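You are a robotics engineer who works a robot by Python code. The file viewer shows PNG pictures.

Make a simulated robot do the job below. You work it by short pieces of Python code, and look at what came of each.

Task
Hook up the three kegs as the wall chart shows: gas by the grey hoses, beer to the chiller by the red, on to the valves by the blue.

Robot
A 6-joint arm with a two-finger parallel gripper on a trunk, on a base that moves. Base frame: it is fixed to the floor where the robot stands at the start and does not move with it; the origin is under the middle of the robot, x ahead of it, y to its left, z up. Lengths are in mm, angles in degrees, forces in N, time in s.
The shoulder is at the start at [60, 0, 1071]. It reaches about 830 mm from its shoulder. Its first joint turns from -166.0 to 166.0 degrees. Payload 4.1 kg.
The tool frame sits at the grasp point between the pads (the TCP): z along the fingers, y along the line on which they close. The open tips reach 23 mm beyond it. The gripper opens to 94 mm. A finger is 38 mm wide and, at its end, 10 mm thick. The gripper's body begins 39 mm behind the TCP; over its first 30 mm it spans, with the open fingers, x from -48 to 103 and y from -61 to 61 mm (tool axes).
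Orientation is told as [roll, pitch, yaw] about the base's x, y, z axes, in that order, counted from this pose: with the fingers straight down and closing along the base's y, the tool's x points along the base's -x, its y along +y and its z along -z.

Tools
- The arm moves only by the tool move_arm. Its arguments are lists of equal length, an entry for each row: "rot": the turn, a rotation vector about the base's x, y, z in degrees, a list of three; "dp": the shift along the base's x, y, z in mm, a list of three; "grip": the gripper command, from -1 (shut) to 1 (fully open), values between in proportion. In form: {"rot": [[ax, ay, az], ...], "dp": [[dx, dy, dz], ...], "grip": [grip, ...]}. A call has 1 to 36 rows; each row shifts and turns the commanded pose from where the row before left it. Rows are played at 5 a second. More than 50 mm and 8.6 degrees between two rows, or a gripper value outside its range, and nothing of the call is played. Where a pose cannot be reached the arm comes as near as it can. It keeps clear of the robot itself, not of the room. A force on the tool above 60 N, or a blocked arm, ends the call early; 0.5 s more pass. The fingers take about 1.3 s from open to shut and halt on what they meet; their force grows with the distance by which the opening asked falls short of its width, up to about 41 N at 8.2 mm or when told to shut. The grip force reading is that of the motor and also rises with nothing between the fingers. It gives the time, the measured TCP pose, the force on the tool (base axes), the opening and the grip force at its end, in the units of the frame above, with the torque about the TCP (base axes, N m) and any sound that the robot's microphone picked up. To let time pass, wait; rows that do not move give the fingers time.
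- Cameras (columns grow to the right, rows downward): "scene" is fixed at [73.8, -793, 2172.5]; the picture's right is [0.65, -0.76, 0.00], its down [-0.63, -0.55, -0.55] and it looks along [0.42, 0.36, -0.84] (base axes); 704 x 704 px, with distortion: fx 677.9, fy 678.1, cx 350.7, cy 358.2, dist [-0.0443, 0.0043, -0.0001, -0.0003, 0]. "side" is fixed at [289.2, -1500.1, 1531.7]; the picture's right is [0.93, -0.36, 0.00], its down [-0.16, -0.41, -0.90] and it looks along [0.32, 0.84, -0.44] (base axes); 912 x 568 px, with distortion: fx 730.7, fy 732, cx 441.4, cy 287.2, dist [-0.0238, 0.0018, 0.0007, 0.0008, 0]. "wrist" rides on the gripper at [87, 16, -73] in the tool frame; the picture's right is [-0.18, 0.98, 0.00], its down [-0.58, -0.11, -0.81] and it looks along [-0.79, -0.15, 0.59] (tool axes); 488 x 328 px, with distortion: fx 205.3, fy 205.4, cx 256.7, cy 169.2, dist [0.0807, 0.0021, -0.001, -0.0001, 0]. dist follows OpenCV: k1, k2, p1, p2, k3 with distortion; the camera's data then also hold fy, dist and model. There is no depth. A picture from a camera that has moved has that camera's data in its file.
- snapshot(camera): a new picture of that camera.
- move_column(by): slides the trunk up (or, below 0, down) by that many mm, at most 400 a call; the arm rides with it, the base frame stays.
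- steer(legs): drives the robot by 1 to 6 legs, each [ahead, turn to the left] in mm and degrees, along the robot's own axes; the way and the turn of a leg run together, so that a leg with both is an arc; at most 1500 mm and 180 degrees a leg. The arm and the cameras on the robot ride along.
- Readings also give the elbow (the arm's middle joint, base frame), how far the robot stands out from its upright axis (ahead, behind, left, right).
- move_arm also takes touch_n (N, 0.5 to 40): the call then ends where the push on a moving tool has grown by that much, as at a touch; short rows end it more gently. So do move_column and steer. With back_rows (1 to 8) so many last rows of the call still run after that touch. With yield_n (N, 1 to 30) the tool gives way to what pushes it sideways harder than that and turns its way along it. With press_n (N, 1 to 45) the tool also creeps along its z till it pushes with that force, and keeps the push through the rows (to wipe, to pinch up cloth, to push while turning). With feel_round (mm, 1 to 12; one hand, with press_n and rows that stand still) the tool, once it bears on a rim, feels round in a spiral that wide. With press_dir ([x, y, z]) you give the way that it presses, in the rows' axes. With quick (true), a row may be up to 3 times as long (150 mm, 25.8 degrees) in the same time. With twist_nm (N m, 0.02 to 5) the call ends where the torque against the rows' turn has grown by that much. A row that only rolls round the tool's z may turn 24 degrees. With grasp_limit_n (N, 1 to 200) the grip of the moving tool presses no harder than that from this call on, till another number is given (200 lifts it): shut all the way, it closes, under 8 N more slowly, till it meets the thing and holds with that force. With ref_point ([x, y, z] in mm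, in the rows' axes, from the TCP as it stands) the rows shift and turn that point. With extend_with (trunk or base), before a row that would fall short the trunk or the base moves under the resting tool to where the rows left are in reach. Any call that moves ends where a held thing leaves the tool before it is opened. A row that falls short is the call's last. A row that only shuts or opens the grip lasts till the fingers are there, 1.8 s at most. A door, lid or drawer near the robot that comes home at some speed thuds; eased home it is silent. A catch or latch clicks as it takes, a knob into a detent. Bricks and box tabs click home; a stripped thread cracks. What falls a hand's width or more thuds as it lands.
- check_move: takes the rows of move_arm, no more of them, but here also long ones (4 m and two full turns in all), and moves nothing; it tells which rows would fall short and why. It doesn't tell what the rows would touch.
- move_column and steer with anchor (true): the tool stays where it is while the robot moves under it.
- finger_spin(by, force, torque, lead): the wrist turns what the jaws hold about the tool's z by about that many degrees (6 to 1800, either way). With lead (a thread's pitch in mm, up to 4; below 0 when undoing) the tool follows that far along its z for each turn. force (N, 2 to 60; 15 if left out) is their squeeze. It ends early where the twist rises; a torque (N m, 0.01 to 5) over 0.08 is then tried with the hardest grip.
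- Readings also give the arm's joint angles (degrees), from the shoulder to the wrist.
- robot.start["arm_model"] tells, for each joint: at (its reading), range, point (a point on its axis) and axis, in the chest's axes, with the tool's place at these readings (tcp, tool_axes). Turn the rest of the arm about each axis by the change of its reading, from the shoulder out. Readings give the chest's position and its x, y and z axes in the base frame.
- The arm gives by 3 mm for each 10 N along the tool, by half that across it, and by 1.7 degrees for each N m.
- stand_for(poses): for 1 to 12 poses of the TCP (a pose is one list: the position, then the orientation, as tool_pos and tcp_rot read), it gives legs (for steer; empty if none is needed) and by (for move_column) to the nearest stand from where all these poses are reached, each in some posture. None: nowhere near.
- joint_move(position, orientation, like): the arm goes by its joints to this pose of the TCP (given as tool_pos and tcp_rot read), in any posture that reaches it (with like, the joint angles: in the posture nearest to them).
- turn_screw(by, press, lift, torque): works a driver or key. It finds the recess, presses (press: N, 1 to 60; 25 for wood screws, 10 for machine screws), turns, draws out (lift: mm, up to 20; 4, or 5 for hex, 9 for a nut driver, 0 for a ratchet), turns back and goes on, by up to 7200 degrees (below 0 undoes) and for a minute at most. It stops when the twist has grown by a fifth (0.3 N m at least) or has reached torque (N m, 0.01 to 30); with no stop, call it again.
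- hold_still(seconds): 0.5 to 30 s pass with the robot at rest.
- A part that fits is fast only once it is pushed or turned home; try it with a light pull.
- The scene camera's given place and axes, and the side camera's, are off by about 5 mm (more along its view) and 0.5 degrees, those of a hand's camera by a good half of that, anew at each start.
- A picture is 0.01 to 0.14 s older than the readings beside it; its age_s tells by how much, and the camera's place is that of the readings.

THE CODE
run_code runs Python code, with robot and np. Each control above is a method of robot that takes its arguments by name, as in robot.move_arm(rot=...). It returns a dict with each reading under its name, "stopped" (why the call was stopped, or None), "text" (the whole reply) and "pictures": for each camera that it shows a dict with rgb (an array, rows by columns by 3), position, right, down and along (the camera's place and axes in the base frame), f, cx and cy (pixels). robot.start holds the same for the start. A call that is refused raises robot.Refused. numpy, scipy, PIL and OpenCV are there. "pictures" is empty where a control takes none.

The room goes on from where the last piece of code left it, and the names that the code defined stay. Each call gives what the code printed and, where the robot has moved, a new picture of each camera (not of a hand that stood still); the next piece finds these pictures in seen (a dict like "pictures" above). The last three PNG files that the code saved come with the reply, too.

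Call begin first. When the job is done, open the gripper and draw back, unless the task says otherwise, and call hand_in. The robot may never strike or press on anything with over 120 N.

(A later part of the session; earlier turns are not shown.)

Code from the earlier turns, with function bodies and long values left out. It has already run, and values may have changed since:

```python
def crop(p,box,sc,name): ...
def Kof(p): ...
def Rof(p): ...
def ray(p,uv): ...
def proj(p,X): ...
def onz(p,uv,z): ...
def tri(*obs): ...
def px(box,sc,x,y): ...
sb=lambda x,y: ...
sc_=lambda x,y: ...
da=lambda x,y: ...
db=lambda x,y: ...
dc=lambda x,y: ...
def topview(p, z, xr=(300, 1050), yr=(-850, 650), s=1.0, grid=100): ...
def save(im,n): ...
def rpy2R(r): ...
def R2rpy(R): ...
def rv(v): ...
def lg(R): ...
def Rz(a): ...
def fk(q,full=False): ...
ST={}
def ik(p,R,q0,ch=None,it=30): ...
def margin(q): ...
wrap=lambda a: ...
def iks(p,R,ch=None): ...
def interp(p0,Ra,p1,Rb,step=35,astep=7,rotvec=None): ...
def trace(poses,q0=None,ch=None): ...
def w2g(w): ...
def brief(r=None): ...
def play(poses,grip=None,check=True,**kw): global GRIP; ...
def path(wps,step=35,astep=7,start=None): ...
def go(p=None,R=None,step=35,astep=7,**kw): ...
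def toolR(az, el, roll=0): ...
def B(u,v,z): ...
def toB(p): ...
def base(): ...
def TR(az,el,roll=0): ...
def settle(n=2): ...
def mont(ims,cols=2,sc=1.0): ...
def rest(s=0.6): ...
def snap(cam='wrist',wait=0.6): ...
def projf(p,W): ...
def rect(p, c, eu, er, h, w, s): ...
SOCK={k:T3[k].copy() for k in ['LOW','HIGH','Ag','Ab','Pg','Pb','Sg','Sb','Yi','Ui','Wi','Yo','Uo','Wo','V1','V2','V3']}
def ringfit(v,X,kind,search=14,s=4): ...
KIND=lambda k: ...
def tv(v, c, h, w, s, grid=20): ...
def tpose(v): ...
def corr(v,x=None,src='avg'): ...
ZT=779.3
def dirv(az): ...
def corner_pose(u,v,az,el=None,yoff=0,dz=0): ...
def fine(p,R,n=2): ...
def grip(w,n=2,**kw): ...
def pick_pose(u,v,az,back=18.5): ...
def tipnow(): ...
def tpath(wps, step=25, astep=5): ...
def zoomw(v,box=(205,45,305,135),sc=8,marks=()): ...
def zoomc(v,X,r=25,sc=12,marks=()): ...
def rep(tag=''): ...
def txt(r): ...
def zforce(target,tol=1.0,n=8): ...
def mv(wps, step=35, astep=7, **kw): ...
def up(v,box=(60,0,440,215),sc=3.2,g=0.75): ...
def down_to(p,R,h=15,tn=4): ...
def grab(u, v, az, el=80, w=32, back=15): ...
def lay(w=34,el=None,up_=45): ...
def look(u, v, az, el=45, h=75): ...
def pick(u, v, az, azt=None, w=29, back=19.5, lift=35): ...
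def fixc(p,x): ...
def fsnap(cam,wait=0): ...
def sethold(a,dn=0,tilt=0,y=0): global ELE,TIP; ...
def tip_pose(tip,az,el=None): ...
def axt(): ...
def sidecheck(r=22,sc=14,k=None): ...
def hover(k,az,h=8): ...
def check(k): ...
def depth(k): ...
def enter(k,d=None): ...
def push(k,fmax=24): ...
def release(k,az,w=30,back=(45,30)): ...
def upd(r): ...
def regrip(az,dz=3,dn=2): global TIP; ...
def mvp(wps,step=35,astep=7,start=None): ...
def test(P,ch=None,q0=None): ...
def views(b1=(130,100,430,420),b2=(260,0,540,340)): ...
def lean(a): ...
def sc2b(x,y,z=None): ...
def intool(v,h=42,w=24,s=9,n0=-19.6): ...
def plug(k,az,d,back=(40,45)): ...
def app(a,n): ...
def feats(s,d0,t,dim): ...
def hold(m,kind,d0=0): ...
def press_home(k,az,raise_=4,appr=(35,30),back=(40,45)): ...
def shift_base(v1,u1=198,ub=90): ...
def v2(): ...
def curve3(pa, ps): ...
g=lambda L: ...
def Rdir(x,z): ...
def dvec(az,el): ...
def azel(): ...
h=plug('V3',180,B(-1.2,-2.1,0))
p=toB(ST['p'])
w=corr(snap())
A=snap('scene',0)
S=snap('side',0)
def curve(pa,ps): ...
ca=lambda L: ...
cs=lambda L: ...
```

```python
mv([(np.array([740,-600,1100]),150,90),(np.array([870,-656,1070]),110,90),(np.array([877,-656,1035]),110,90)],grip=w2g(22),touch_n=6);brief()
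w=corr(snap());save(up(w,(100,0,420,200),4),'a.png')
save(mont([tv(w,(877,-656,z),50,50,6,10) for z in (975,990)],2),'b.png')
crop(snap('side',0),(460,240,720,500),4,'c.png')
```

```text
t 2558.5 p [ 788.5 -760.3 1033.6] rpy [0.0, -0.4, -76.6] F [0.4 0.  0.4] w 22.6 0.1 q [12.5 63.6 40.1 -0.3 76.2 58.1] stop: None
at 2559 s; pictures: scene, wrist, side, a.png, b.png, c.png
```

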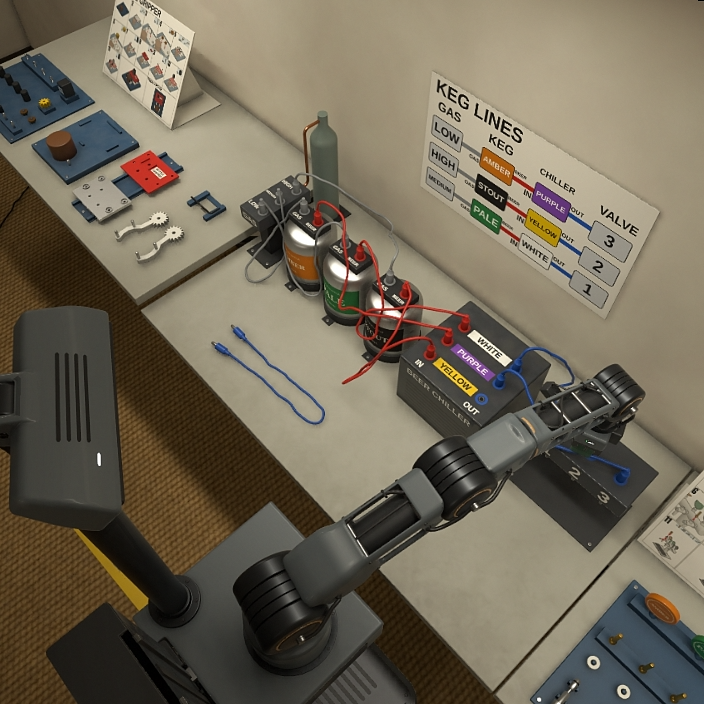

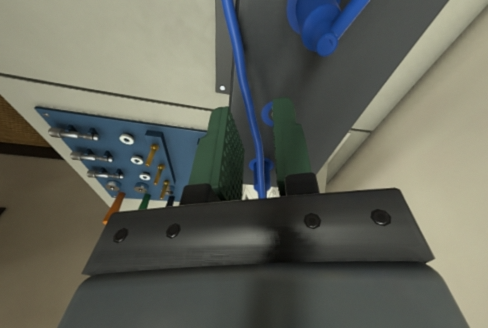

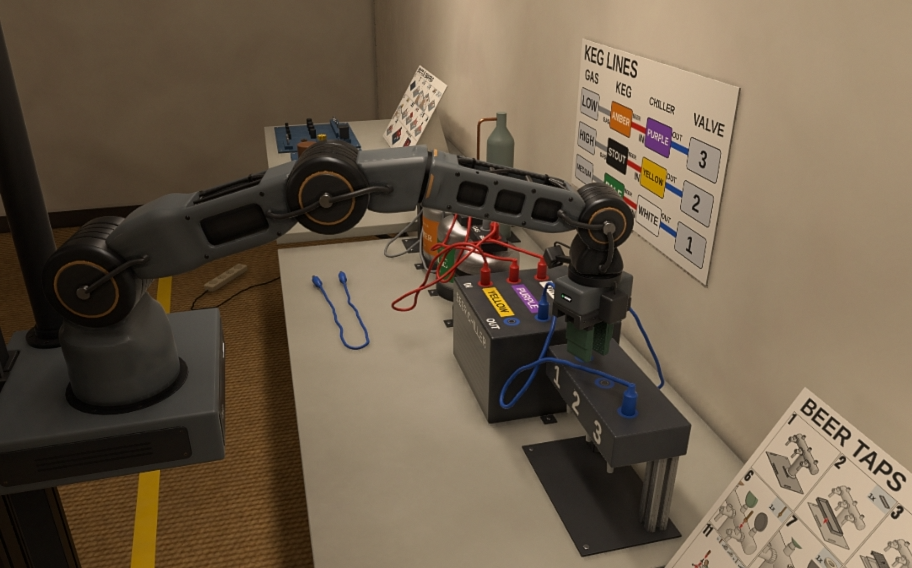

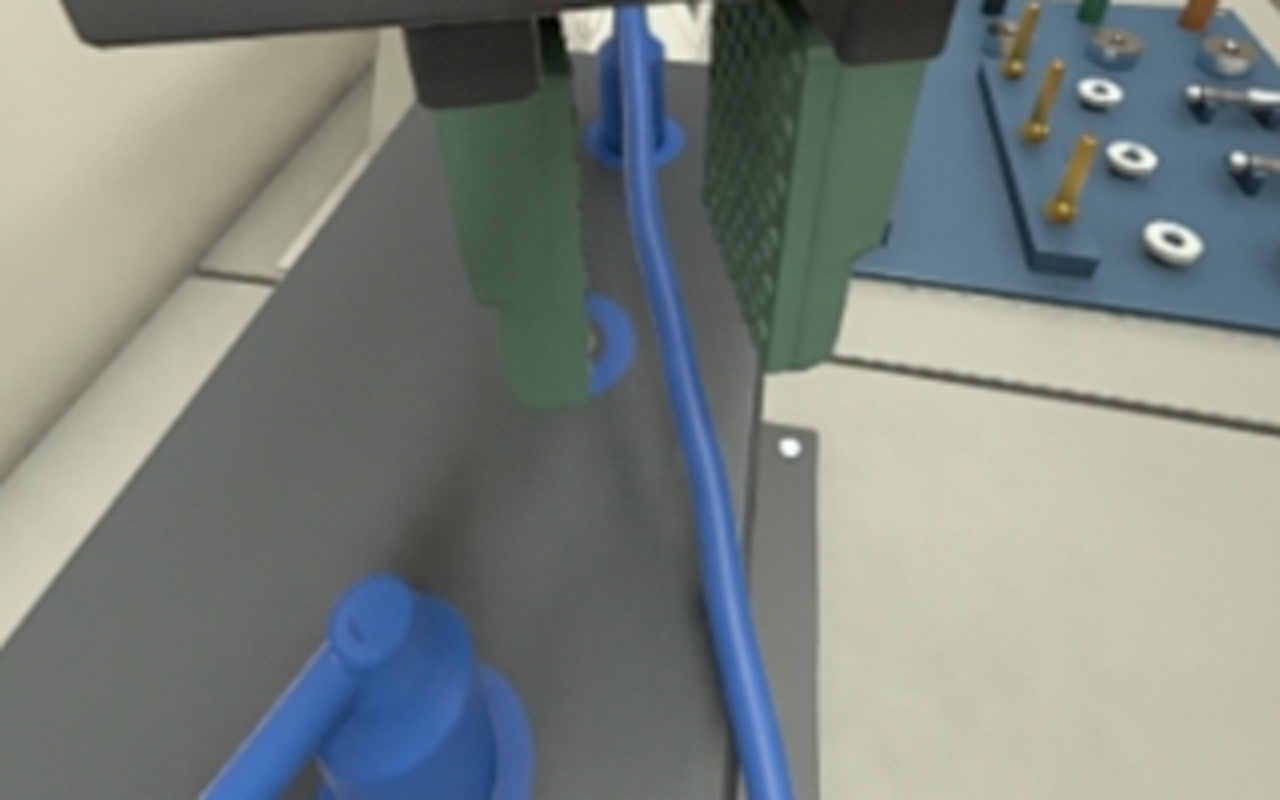

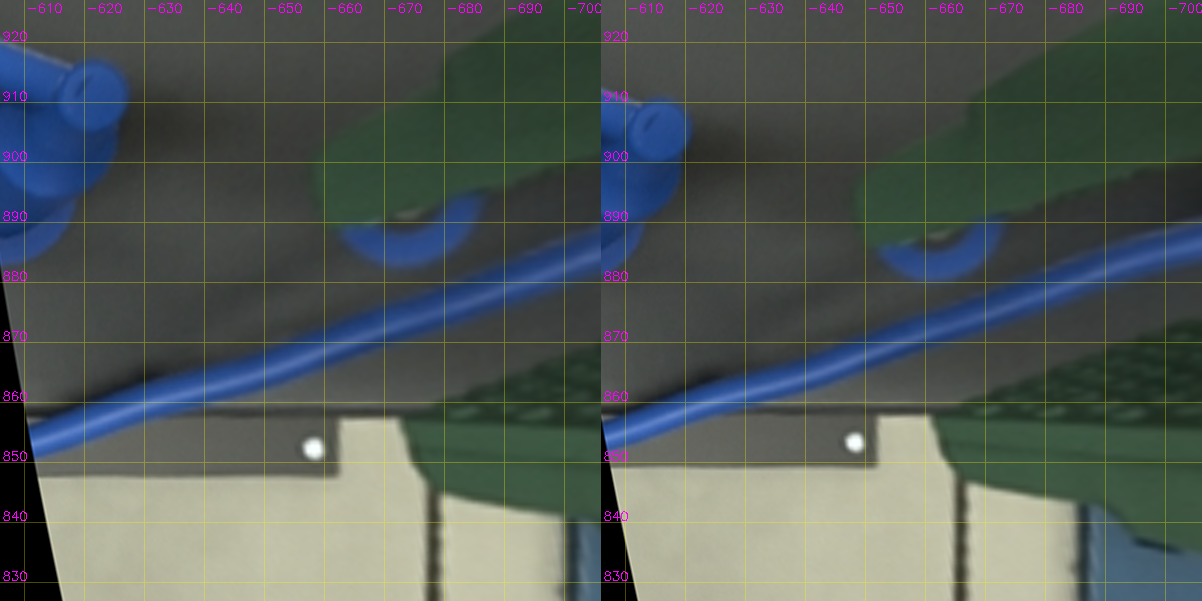

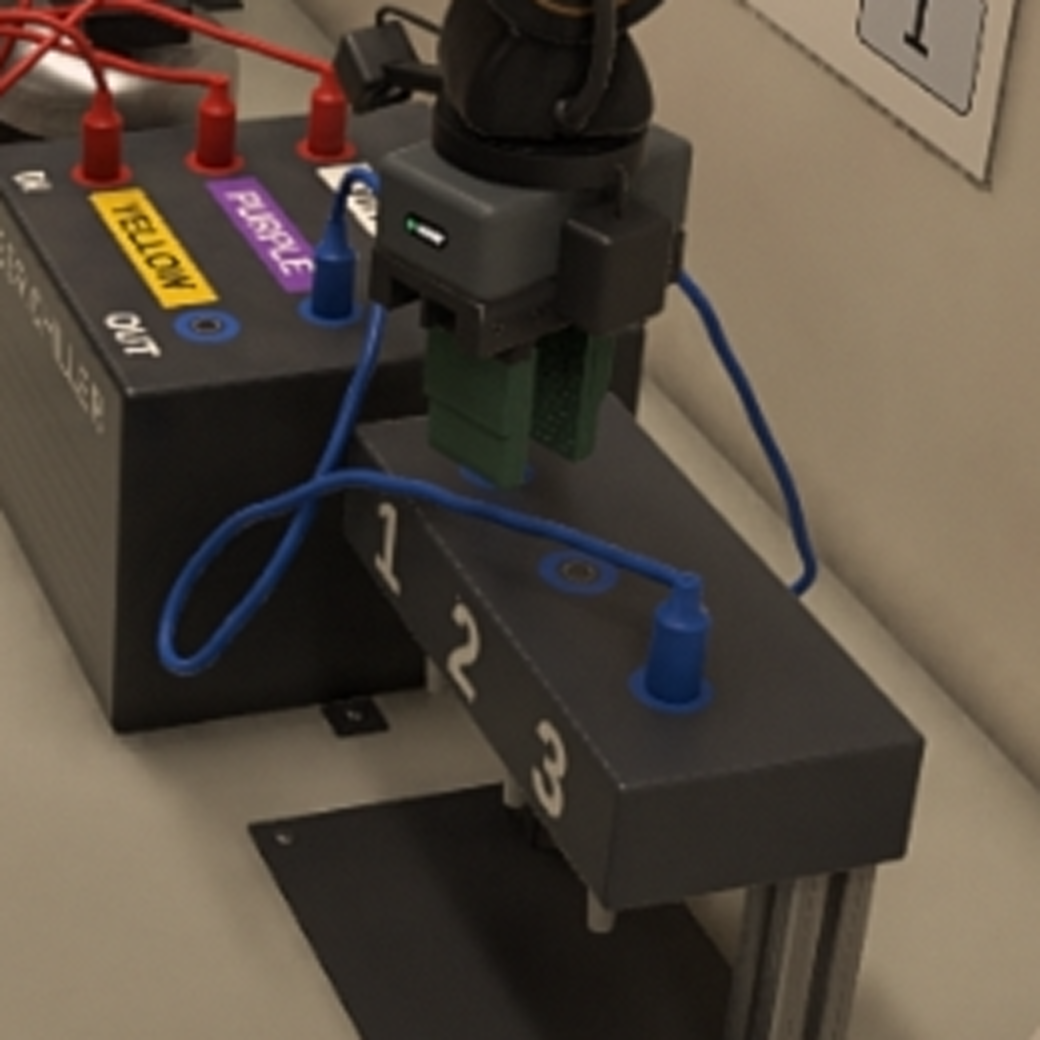

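```python
mv([(np.array([871,-660,1020]),109,90)],touch_n=5)
mv([(np.array([871,-660,998.5]),109,90)],step=5,touch_n=4);brief()
grip(0,5);brief()
W=[]
for b,r,z in((115,89.5,1001),(128,88,1001),(142,87,1000),(156,85,996),(170,83,990)):
    W.append((np.array([897+r*np.cos(np.radians(b)),-746.7+r*np.sin(np.radians(b)),z]),b+2,90))
mv(W,step=8,touch_n=4);brief()
crop(snap('side',0),(460,240,720,500),4,'c.png')
```

```text
t 2561.6 p [ 783.1 -762.7  999.4] rpy [-0.3, 0.1, -78.2] F [ 0.1  0.2 -0.1] w 22.6 0.0 q [12.9 64.8 43.7 -0.1 71.8 59.1] stop: None
t 2563.1 p [ 783.1 -762.7  999.3] rpy [-0.3, 0.1, -78.2] F [0.7 0.2 0.2] w 5.4 41.2 q [12.9 64.8 43.6 -0.1 71.9 59. ] stop: None
t 2567.6 p [ 717.  -824.8  991.5] rpy [0.0, -0.1, -15.2] F [-1.4  0.9 -1.6] w 5.4 40.9 q [ 20.8  55.7  62.5   0.   61.8 -11.8] stop: None
at 2568 s; pictures: scene, wrist, side, c.png
```

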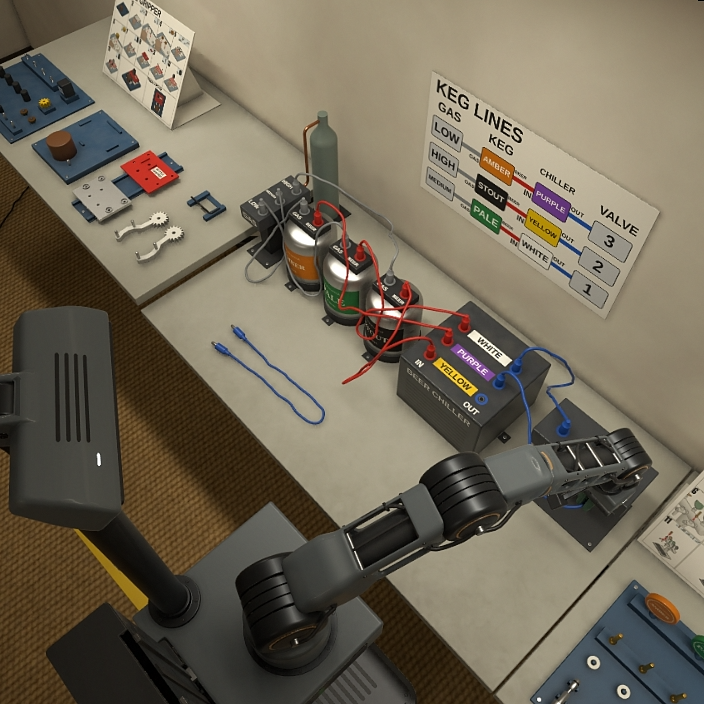

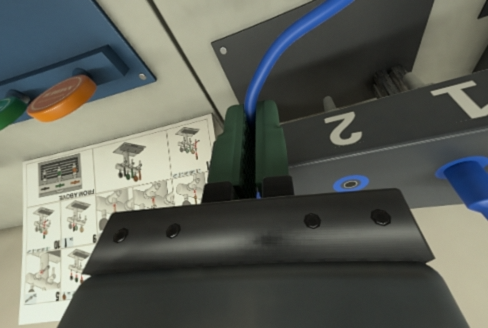

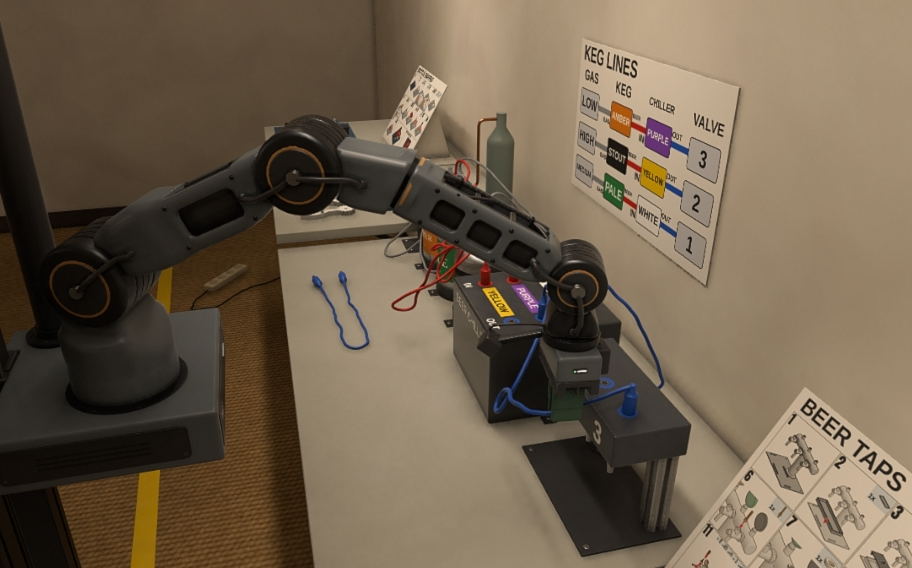

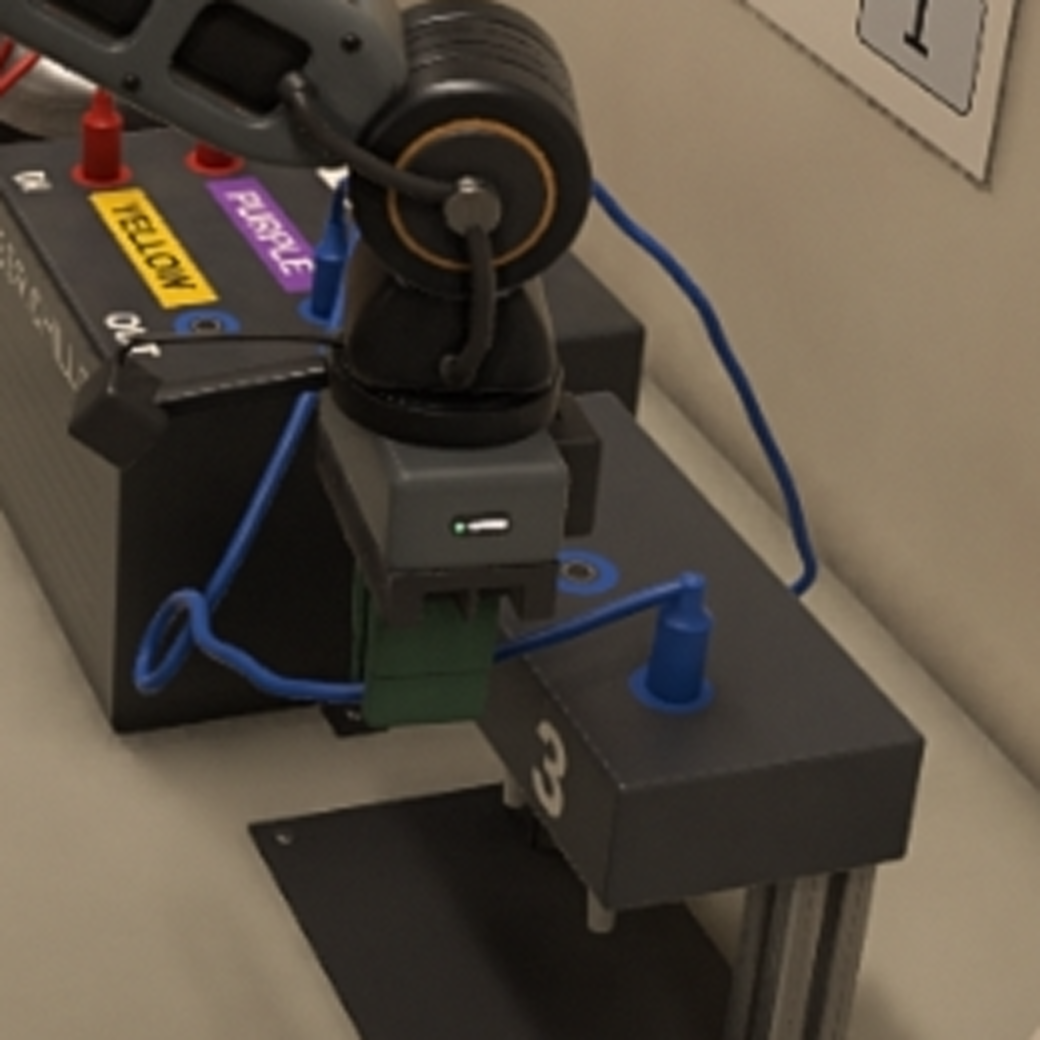

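```python
p=toB(ST['p'])
mv([(p+[10,0,-16],172,90)],step=5,touch_n=3);brief()
grip(22,3);rest(0.5)
go(ST['p']+B(-5,0,60),step=10,touch_n=5)
mv([(np.array([720,-600,1100]),180,90),(np.array([600,-380,1080]),180,90)],touch_n=6)
crop(snap('scene',0),(440,320,680,560),4,'b.png');crop(snap('side',0),(460,240,720,500),4,'c.png')
```

```text
t 2568.8 p [ 727.3 -828.4  975.5] rpy [0.0, -0.1, -15.3] F [-2.7  1.4 -0.3] w 5.4 41.2 q [ 20.5  59.4  58.2   0.   62.2 -11.4] stop: None
at 2591 s; pictures: scene, wrist, side, b.png, c.png
```

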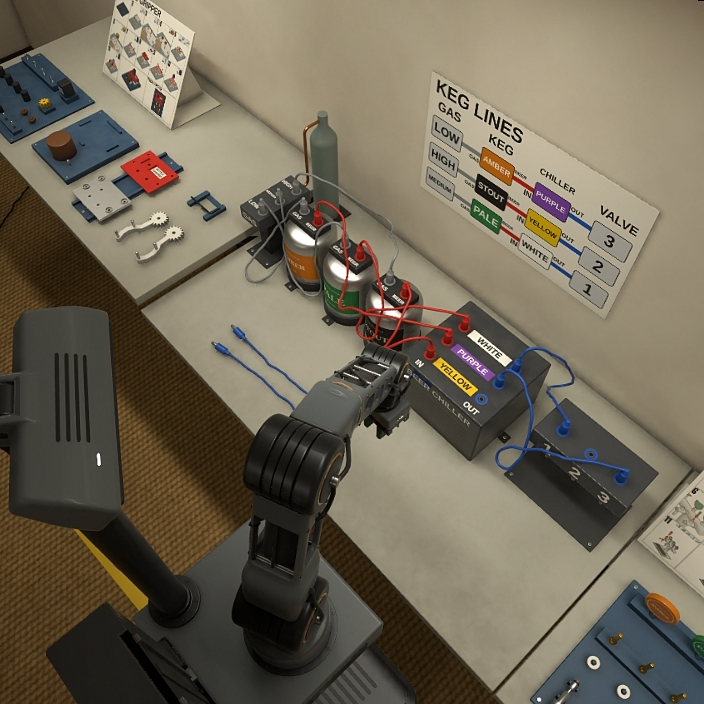

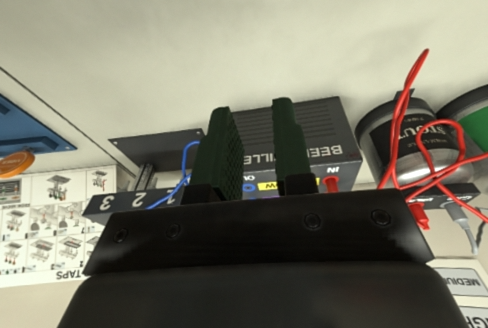

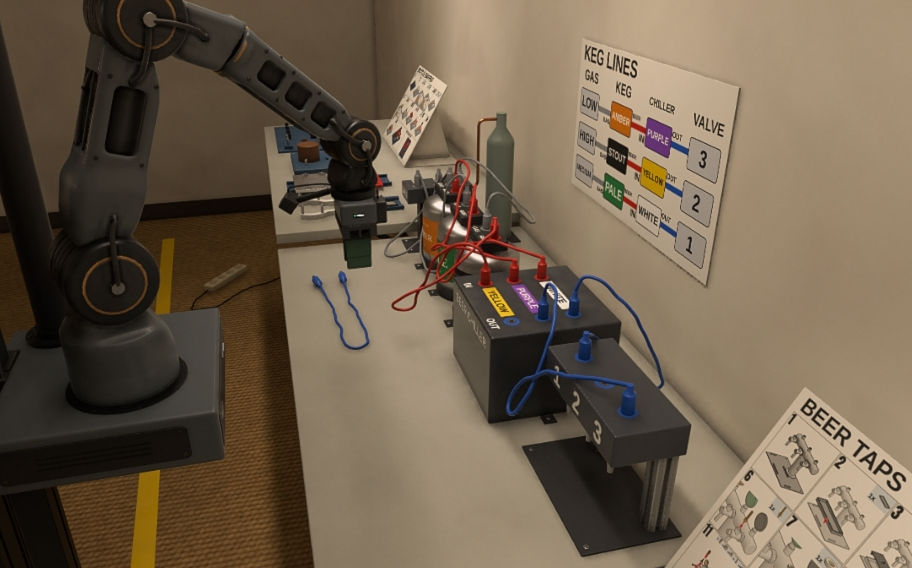

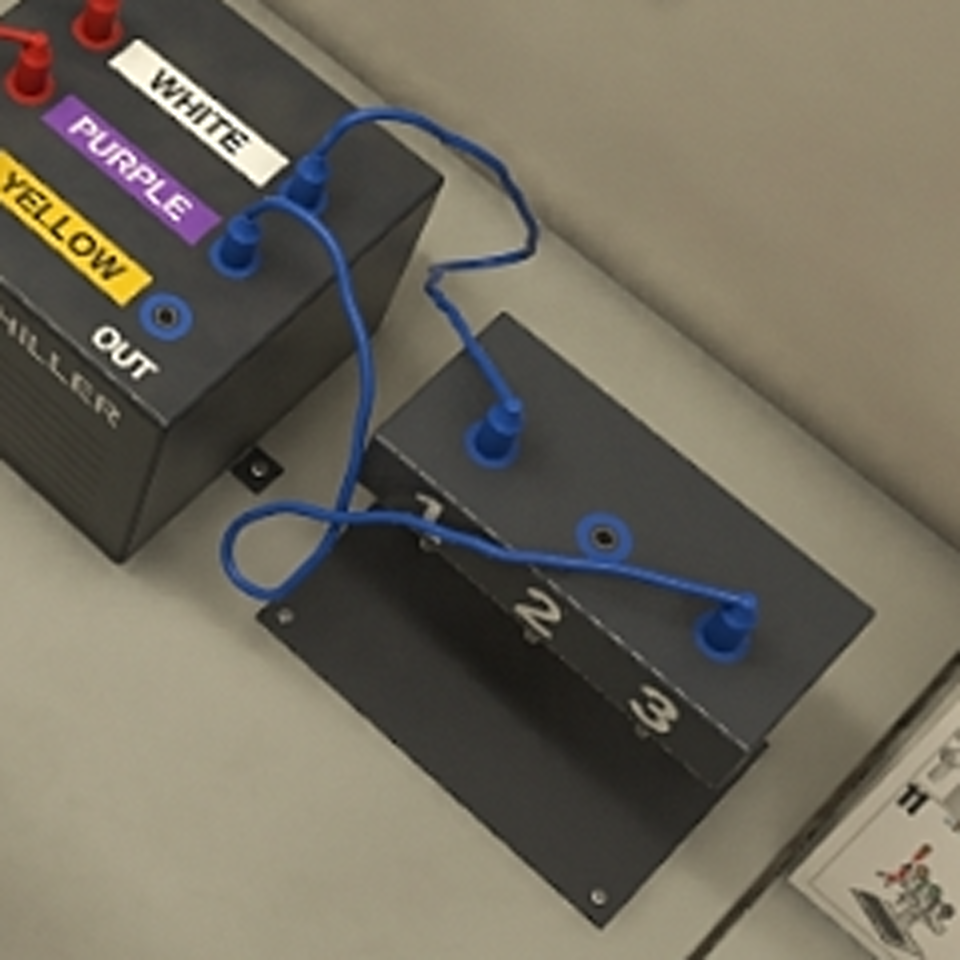

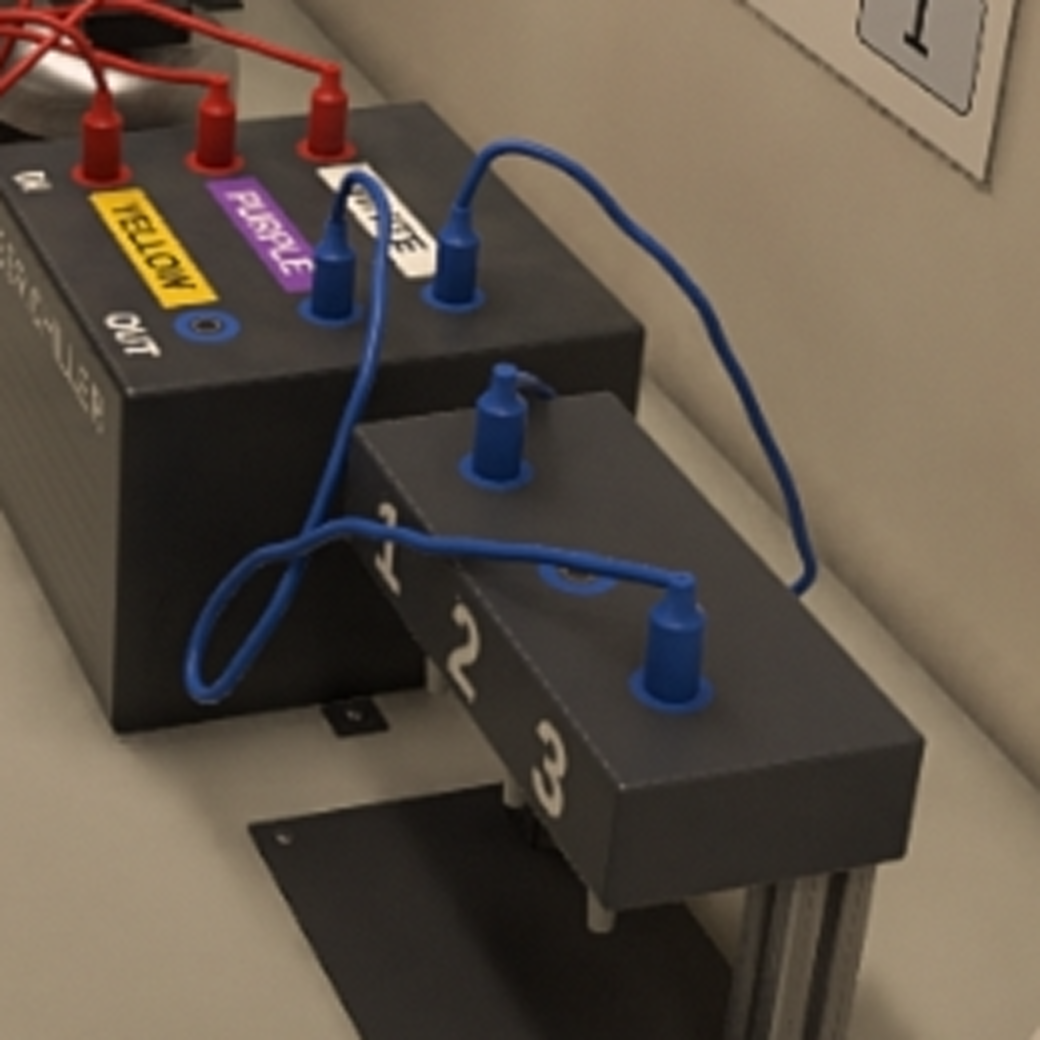

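```python
mv([(np.array([600,-250,980]),180,90),(np.array([600,-190,870]),180,80)],grip=w2g(18),touch_n=6)
w=corr(snap());save(tv(w,(612,-170,ZT+2.7),50,50,8,10),'a.png');brief()
```

```text
t 2604.0 p [ 571.4 -263.7  871. ] rpy [0.2, 10.2, -7.4] F [ 0.4  0.  -0.5] w 18.2 0.0 q [-41.2  55.3  88.8  10.2  43.8  34.5] stop: None
at 2604 s; pictures: scene, wrist, side, a.png
```

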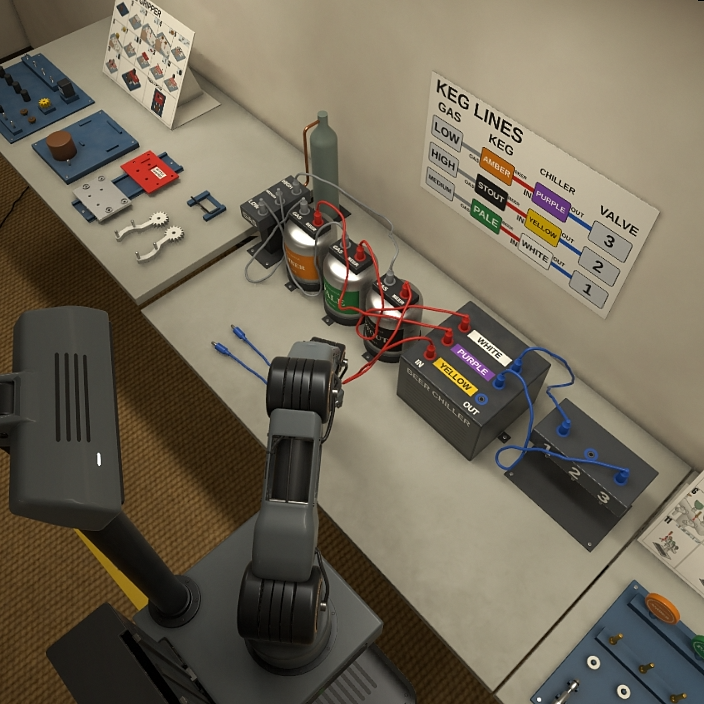

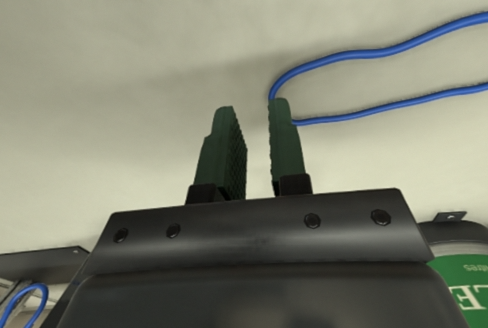

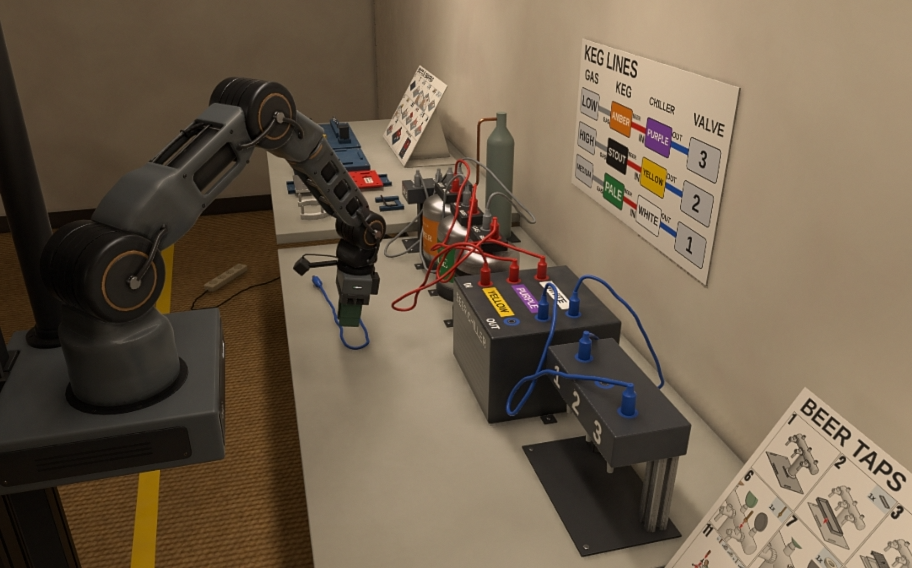

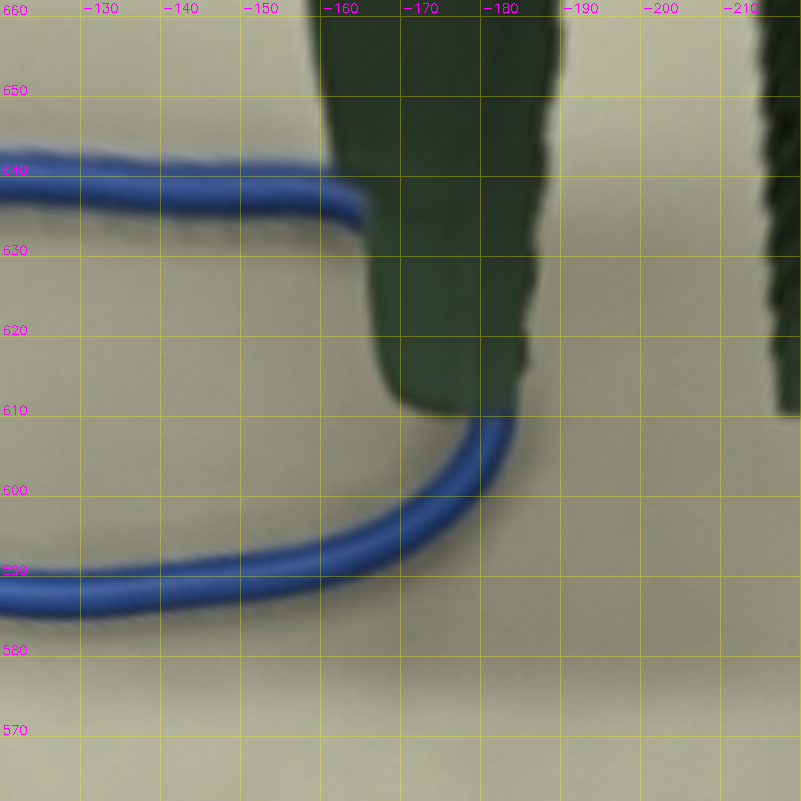

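```python
mv([(np.array([580,-150,880]),140,90),(np.array([585,-135,875]),95,90)],grip=w2g(18),touch_n=6)
grab(588,-131,93,el=90,w=18,back=19)
z=toB(ST['p'])[2]+7
mv([(np.array([588,-140,z]),93,90),(np.array([600,-300,z]),93,90),(np.array([635,-500,z]),92,90),(np.array([640,-690,z]),90,90)],step=14,touch_n=5);brief()
lay(20,up_=60);v2()
```

```text
t 2613.1 p [ 566.5 -203.4  803.1] rpy [0.0, -0.4, -94.1] F [ 0.   0.5 -0.1] w 5.1 41.2 q [-49.5  66.5  79.7  -0.4  34.  137.6] stop: None
t 2636.6 p [ 549.6 -763.1  810.6] rpy [0.1, 0.3, -96.9] F [ 1.3 -0.1 -0.9] w 5.1 40.0 q [ 23.8  55.4 106.7   0.7  18.1  66.3] stop: None
at 2640 s; pictures: scene, wrist, side, b.png, c.png
```

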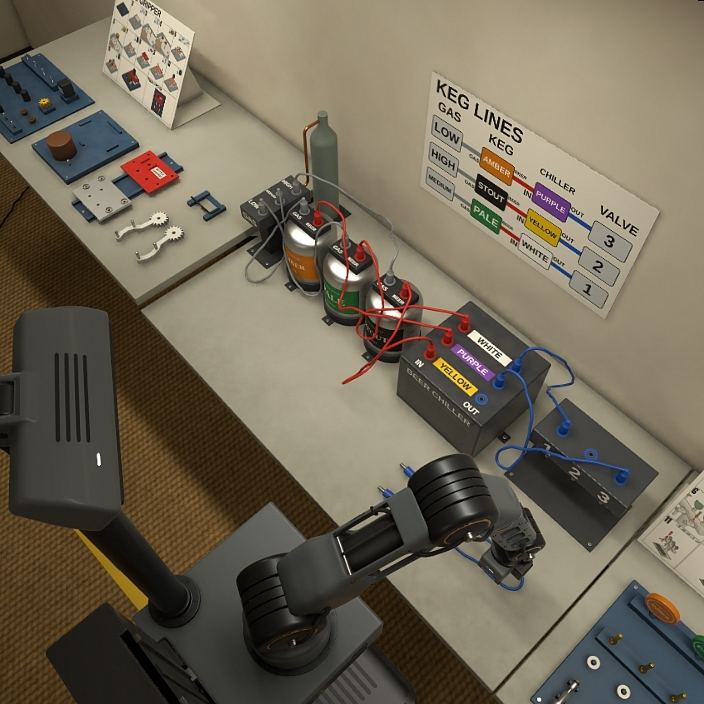

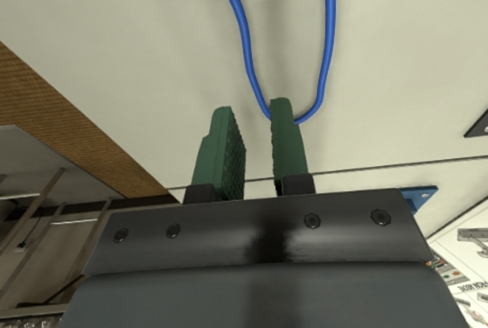

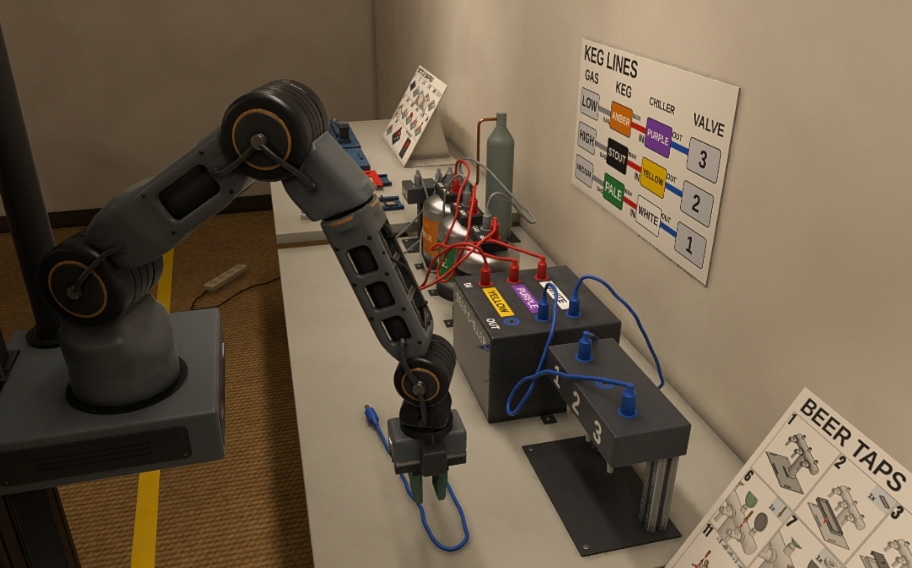

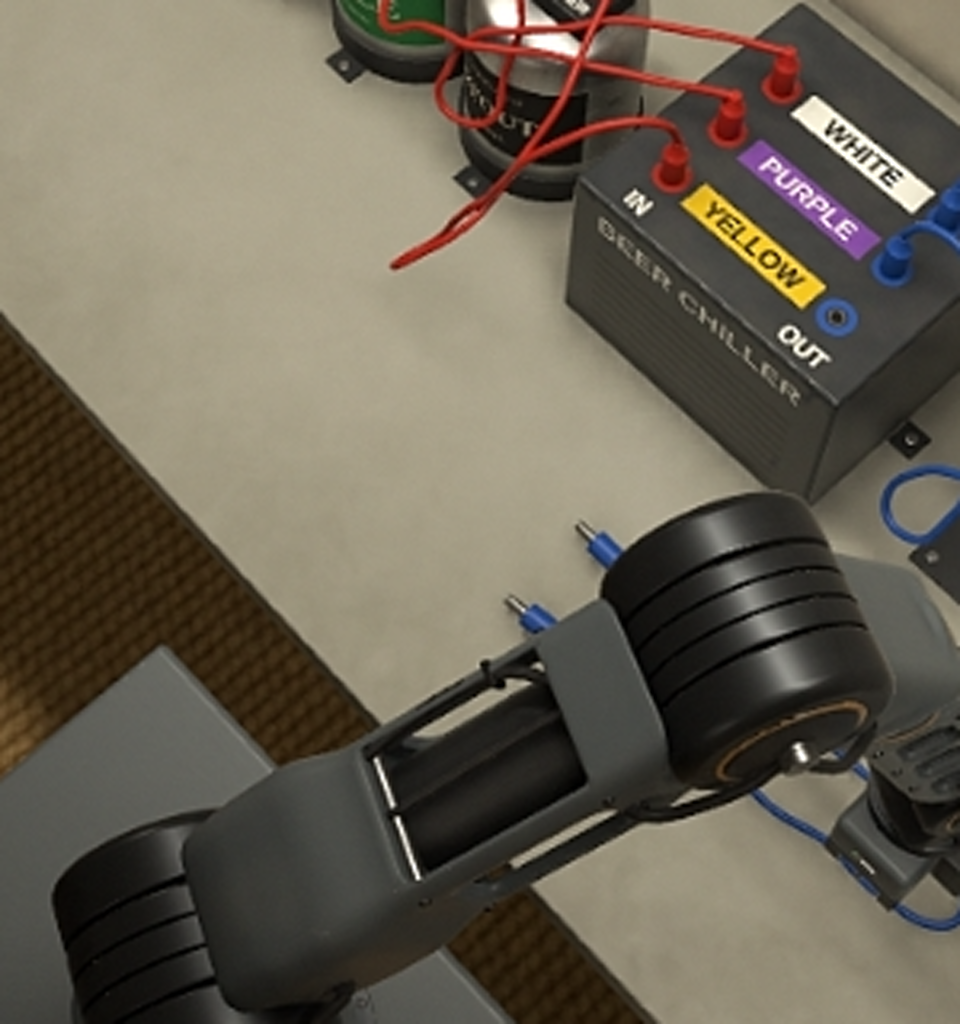

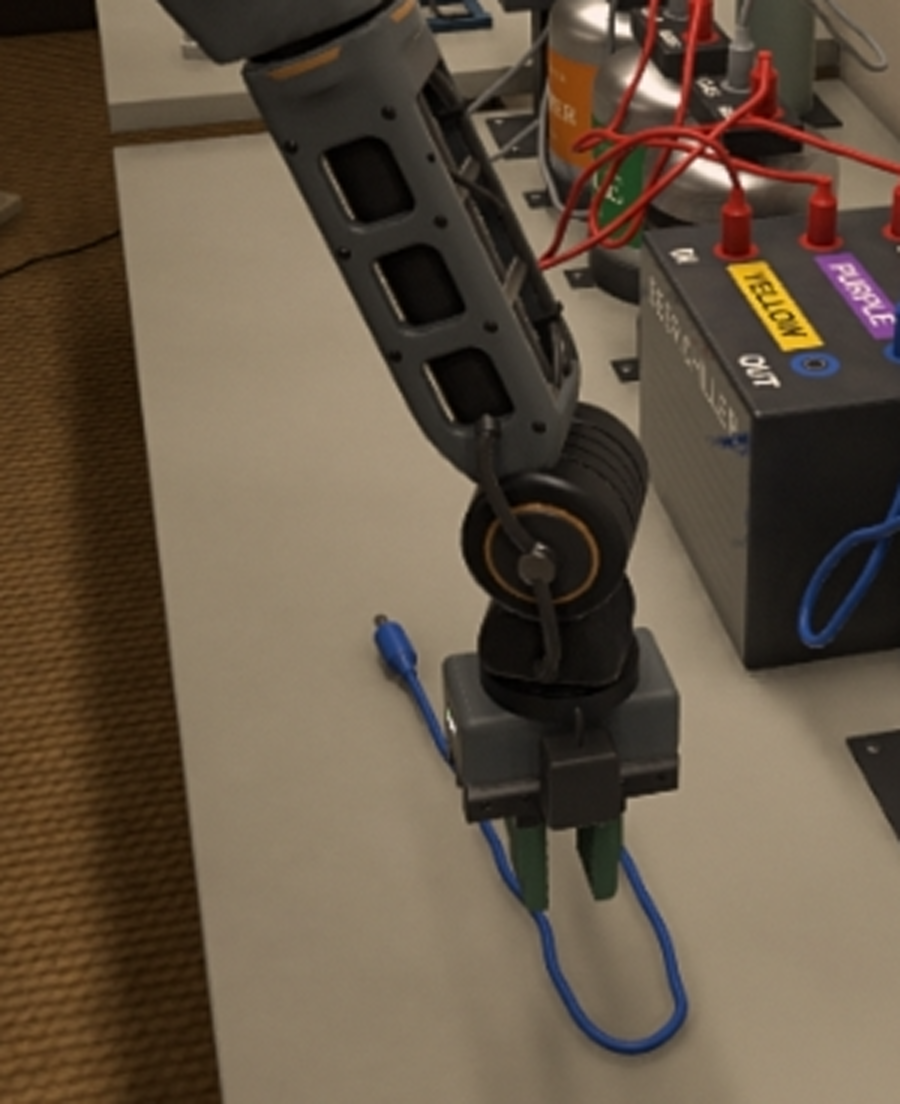

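```python
f=sc2b(408,470);print(f,sc2b(386,492))
mv([(np.array([650,-520,900]),90,60)],grip=w2g(40),touch_n=6)
w=look(f[0]-5,f[1]-8,92,h=55);brief()
```

```text
[ 675.9 -408.   787.3] [ 604.  -412.6  787.3]
t 2648.8 p [ 610.3 -510.2  864.6] rpy [0.1, 44.7, -95.0] F [ 0.  -0.2  0.4] w 94.1 0.1 q [  4.6  54.8 106.5  67.4  49.4  24.7] stop: None
at 2649 s; pictures: scene, wrist, side, a.png
```

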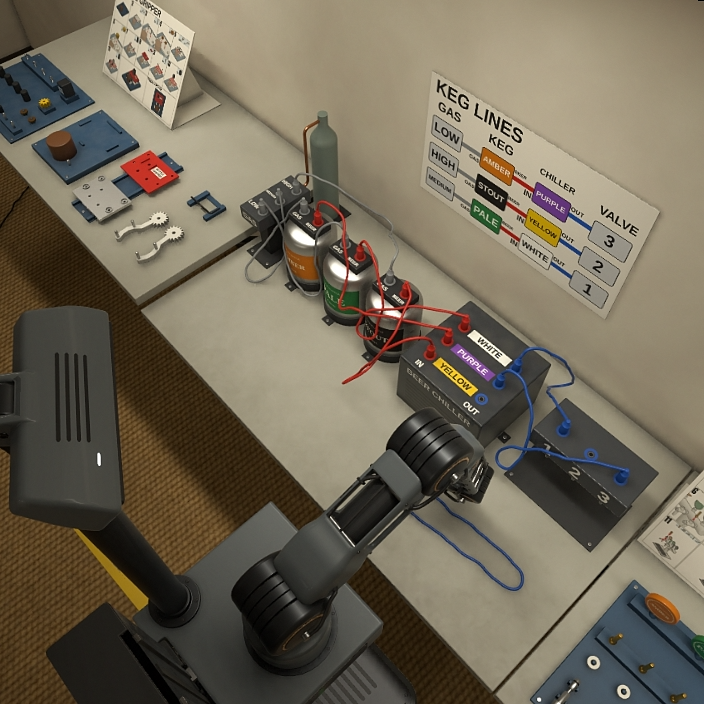

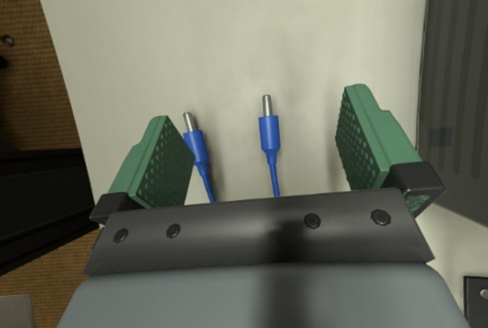

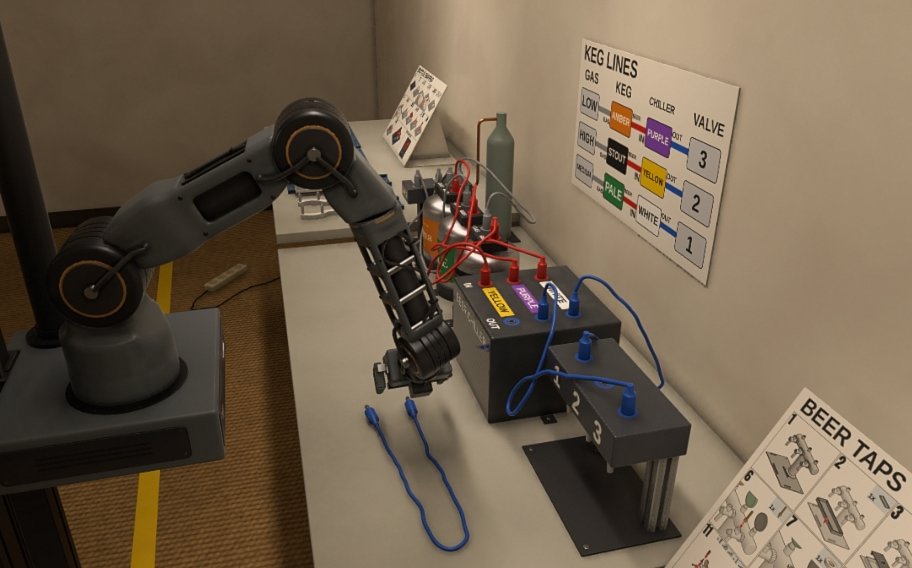

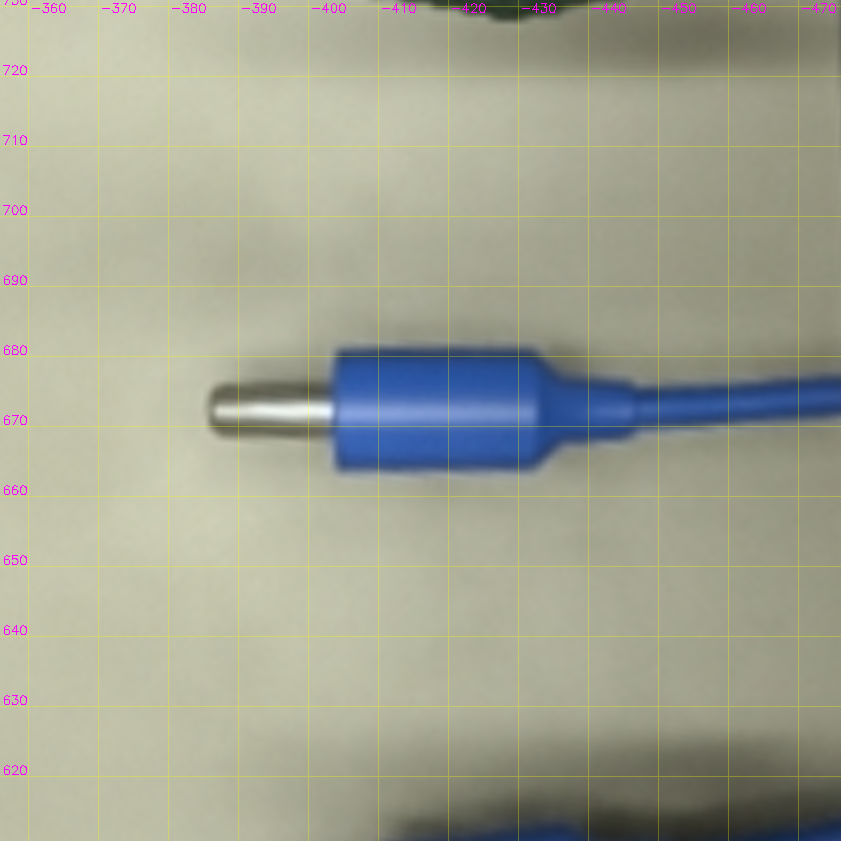

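```python
c=pick(672.3,-404,90,w=28,back=22)
```

```text
STOP stopped in row 9: the force on the tool changed by as much as was asked; the commanded pose now lies on the row's line, as far along as the tool got
touch at dz -0.3
z 807.6 F [0.5 0.1 1.2]
t 2657.5 p [ 613.7 -517.5  807.6] rpy [0.4, 61.9, -96.8] F [ 0.2 -0.3 -0.2] w 16.9 41.5 q [ 9.7 72.  94.8 74.7 64.6 14.2] stop: None
t 2659.3 p [ 614.2 -518.   843.6] rpy [0.4, 61.9, -96.8] F [-0.3  0.1 -0.9] w 16.9 40.8 q [ 9.7 66.  99.2 74.1 65.1 15.9] stop: None
at 2659 s; pictures: scene, wrist, side, a.png
```

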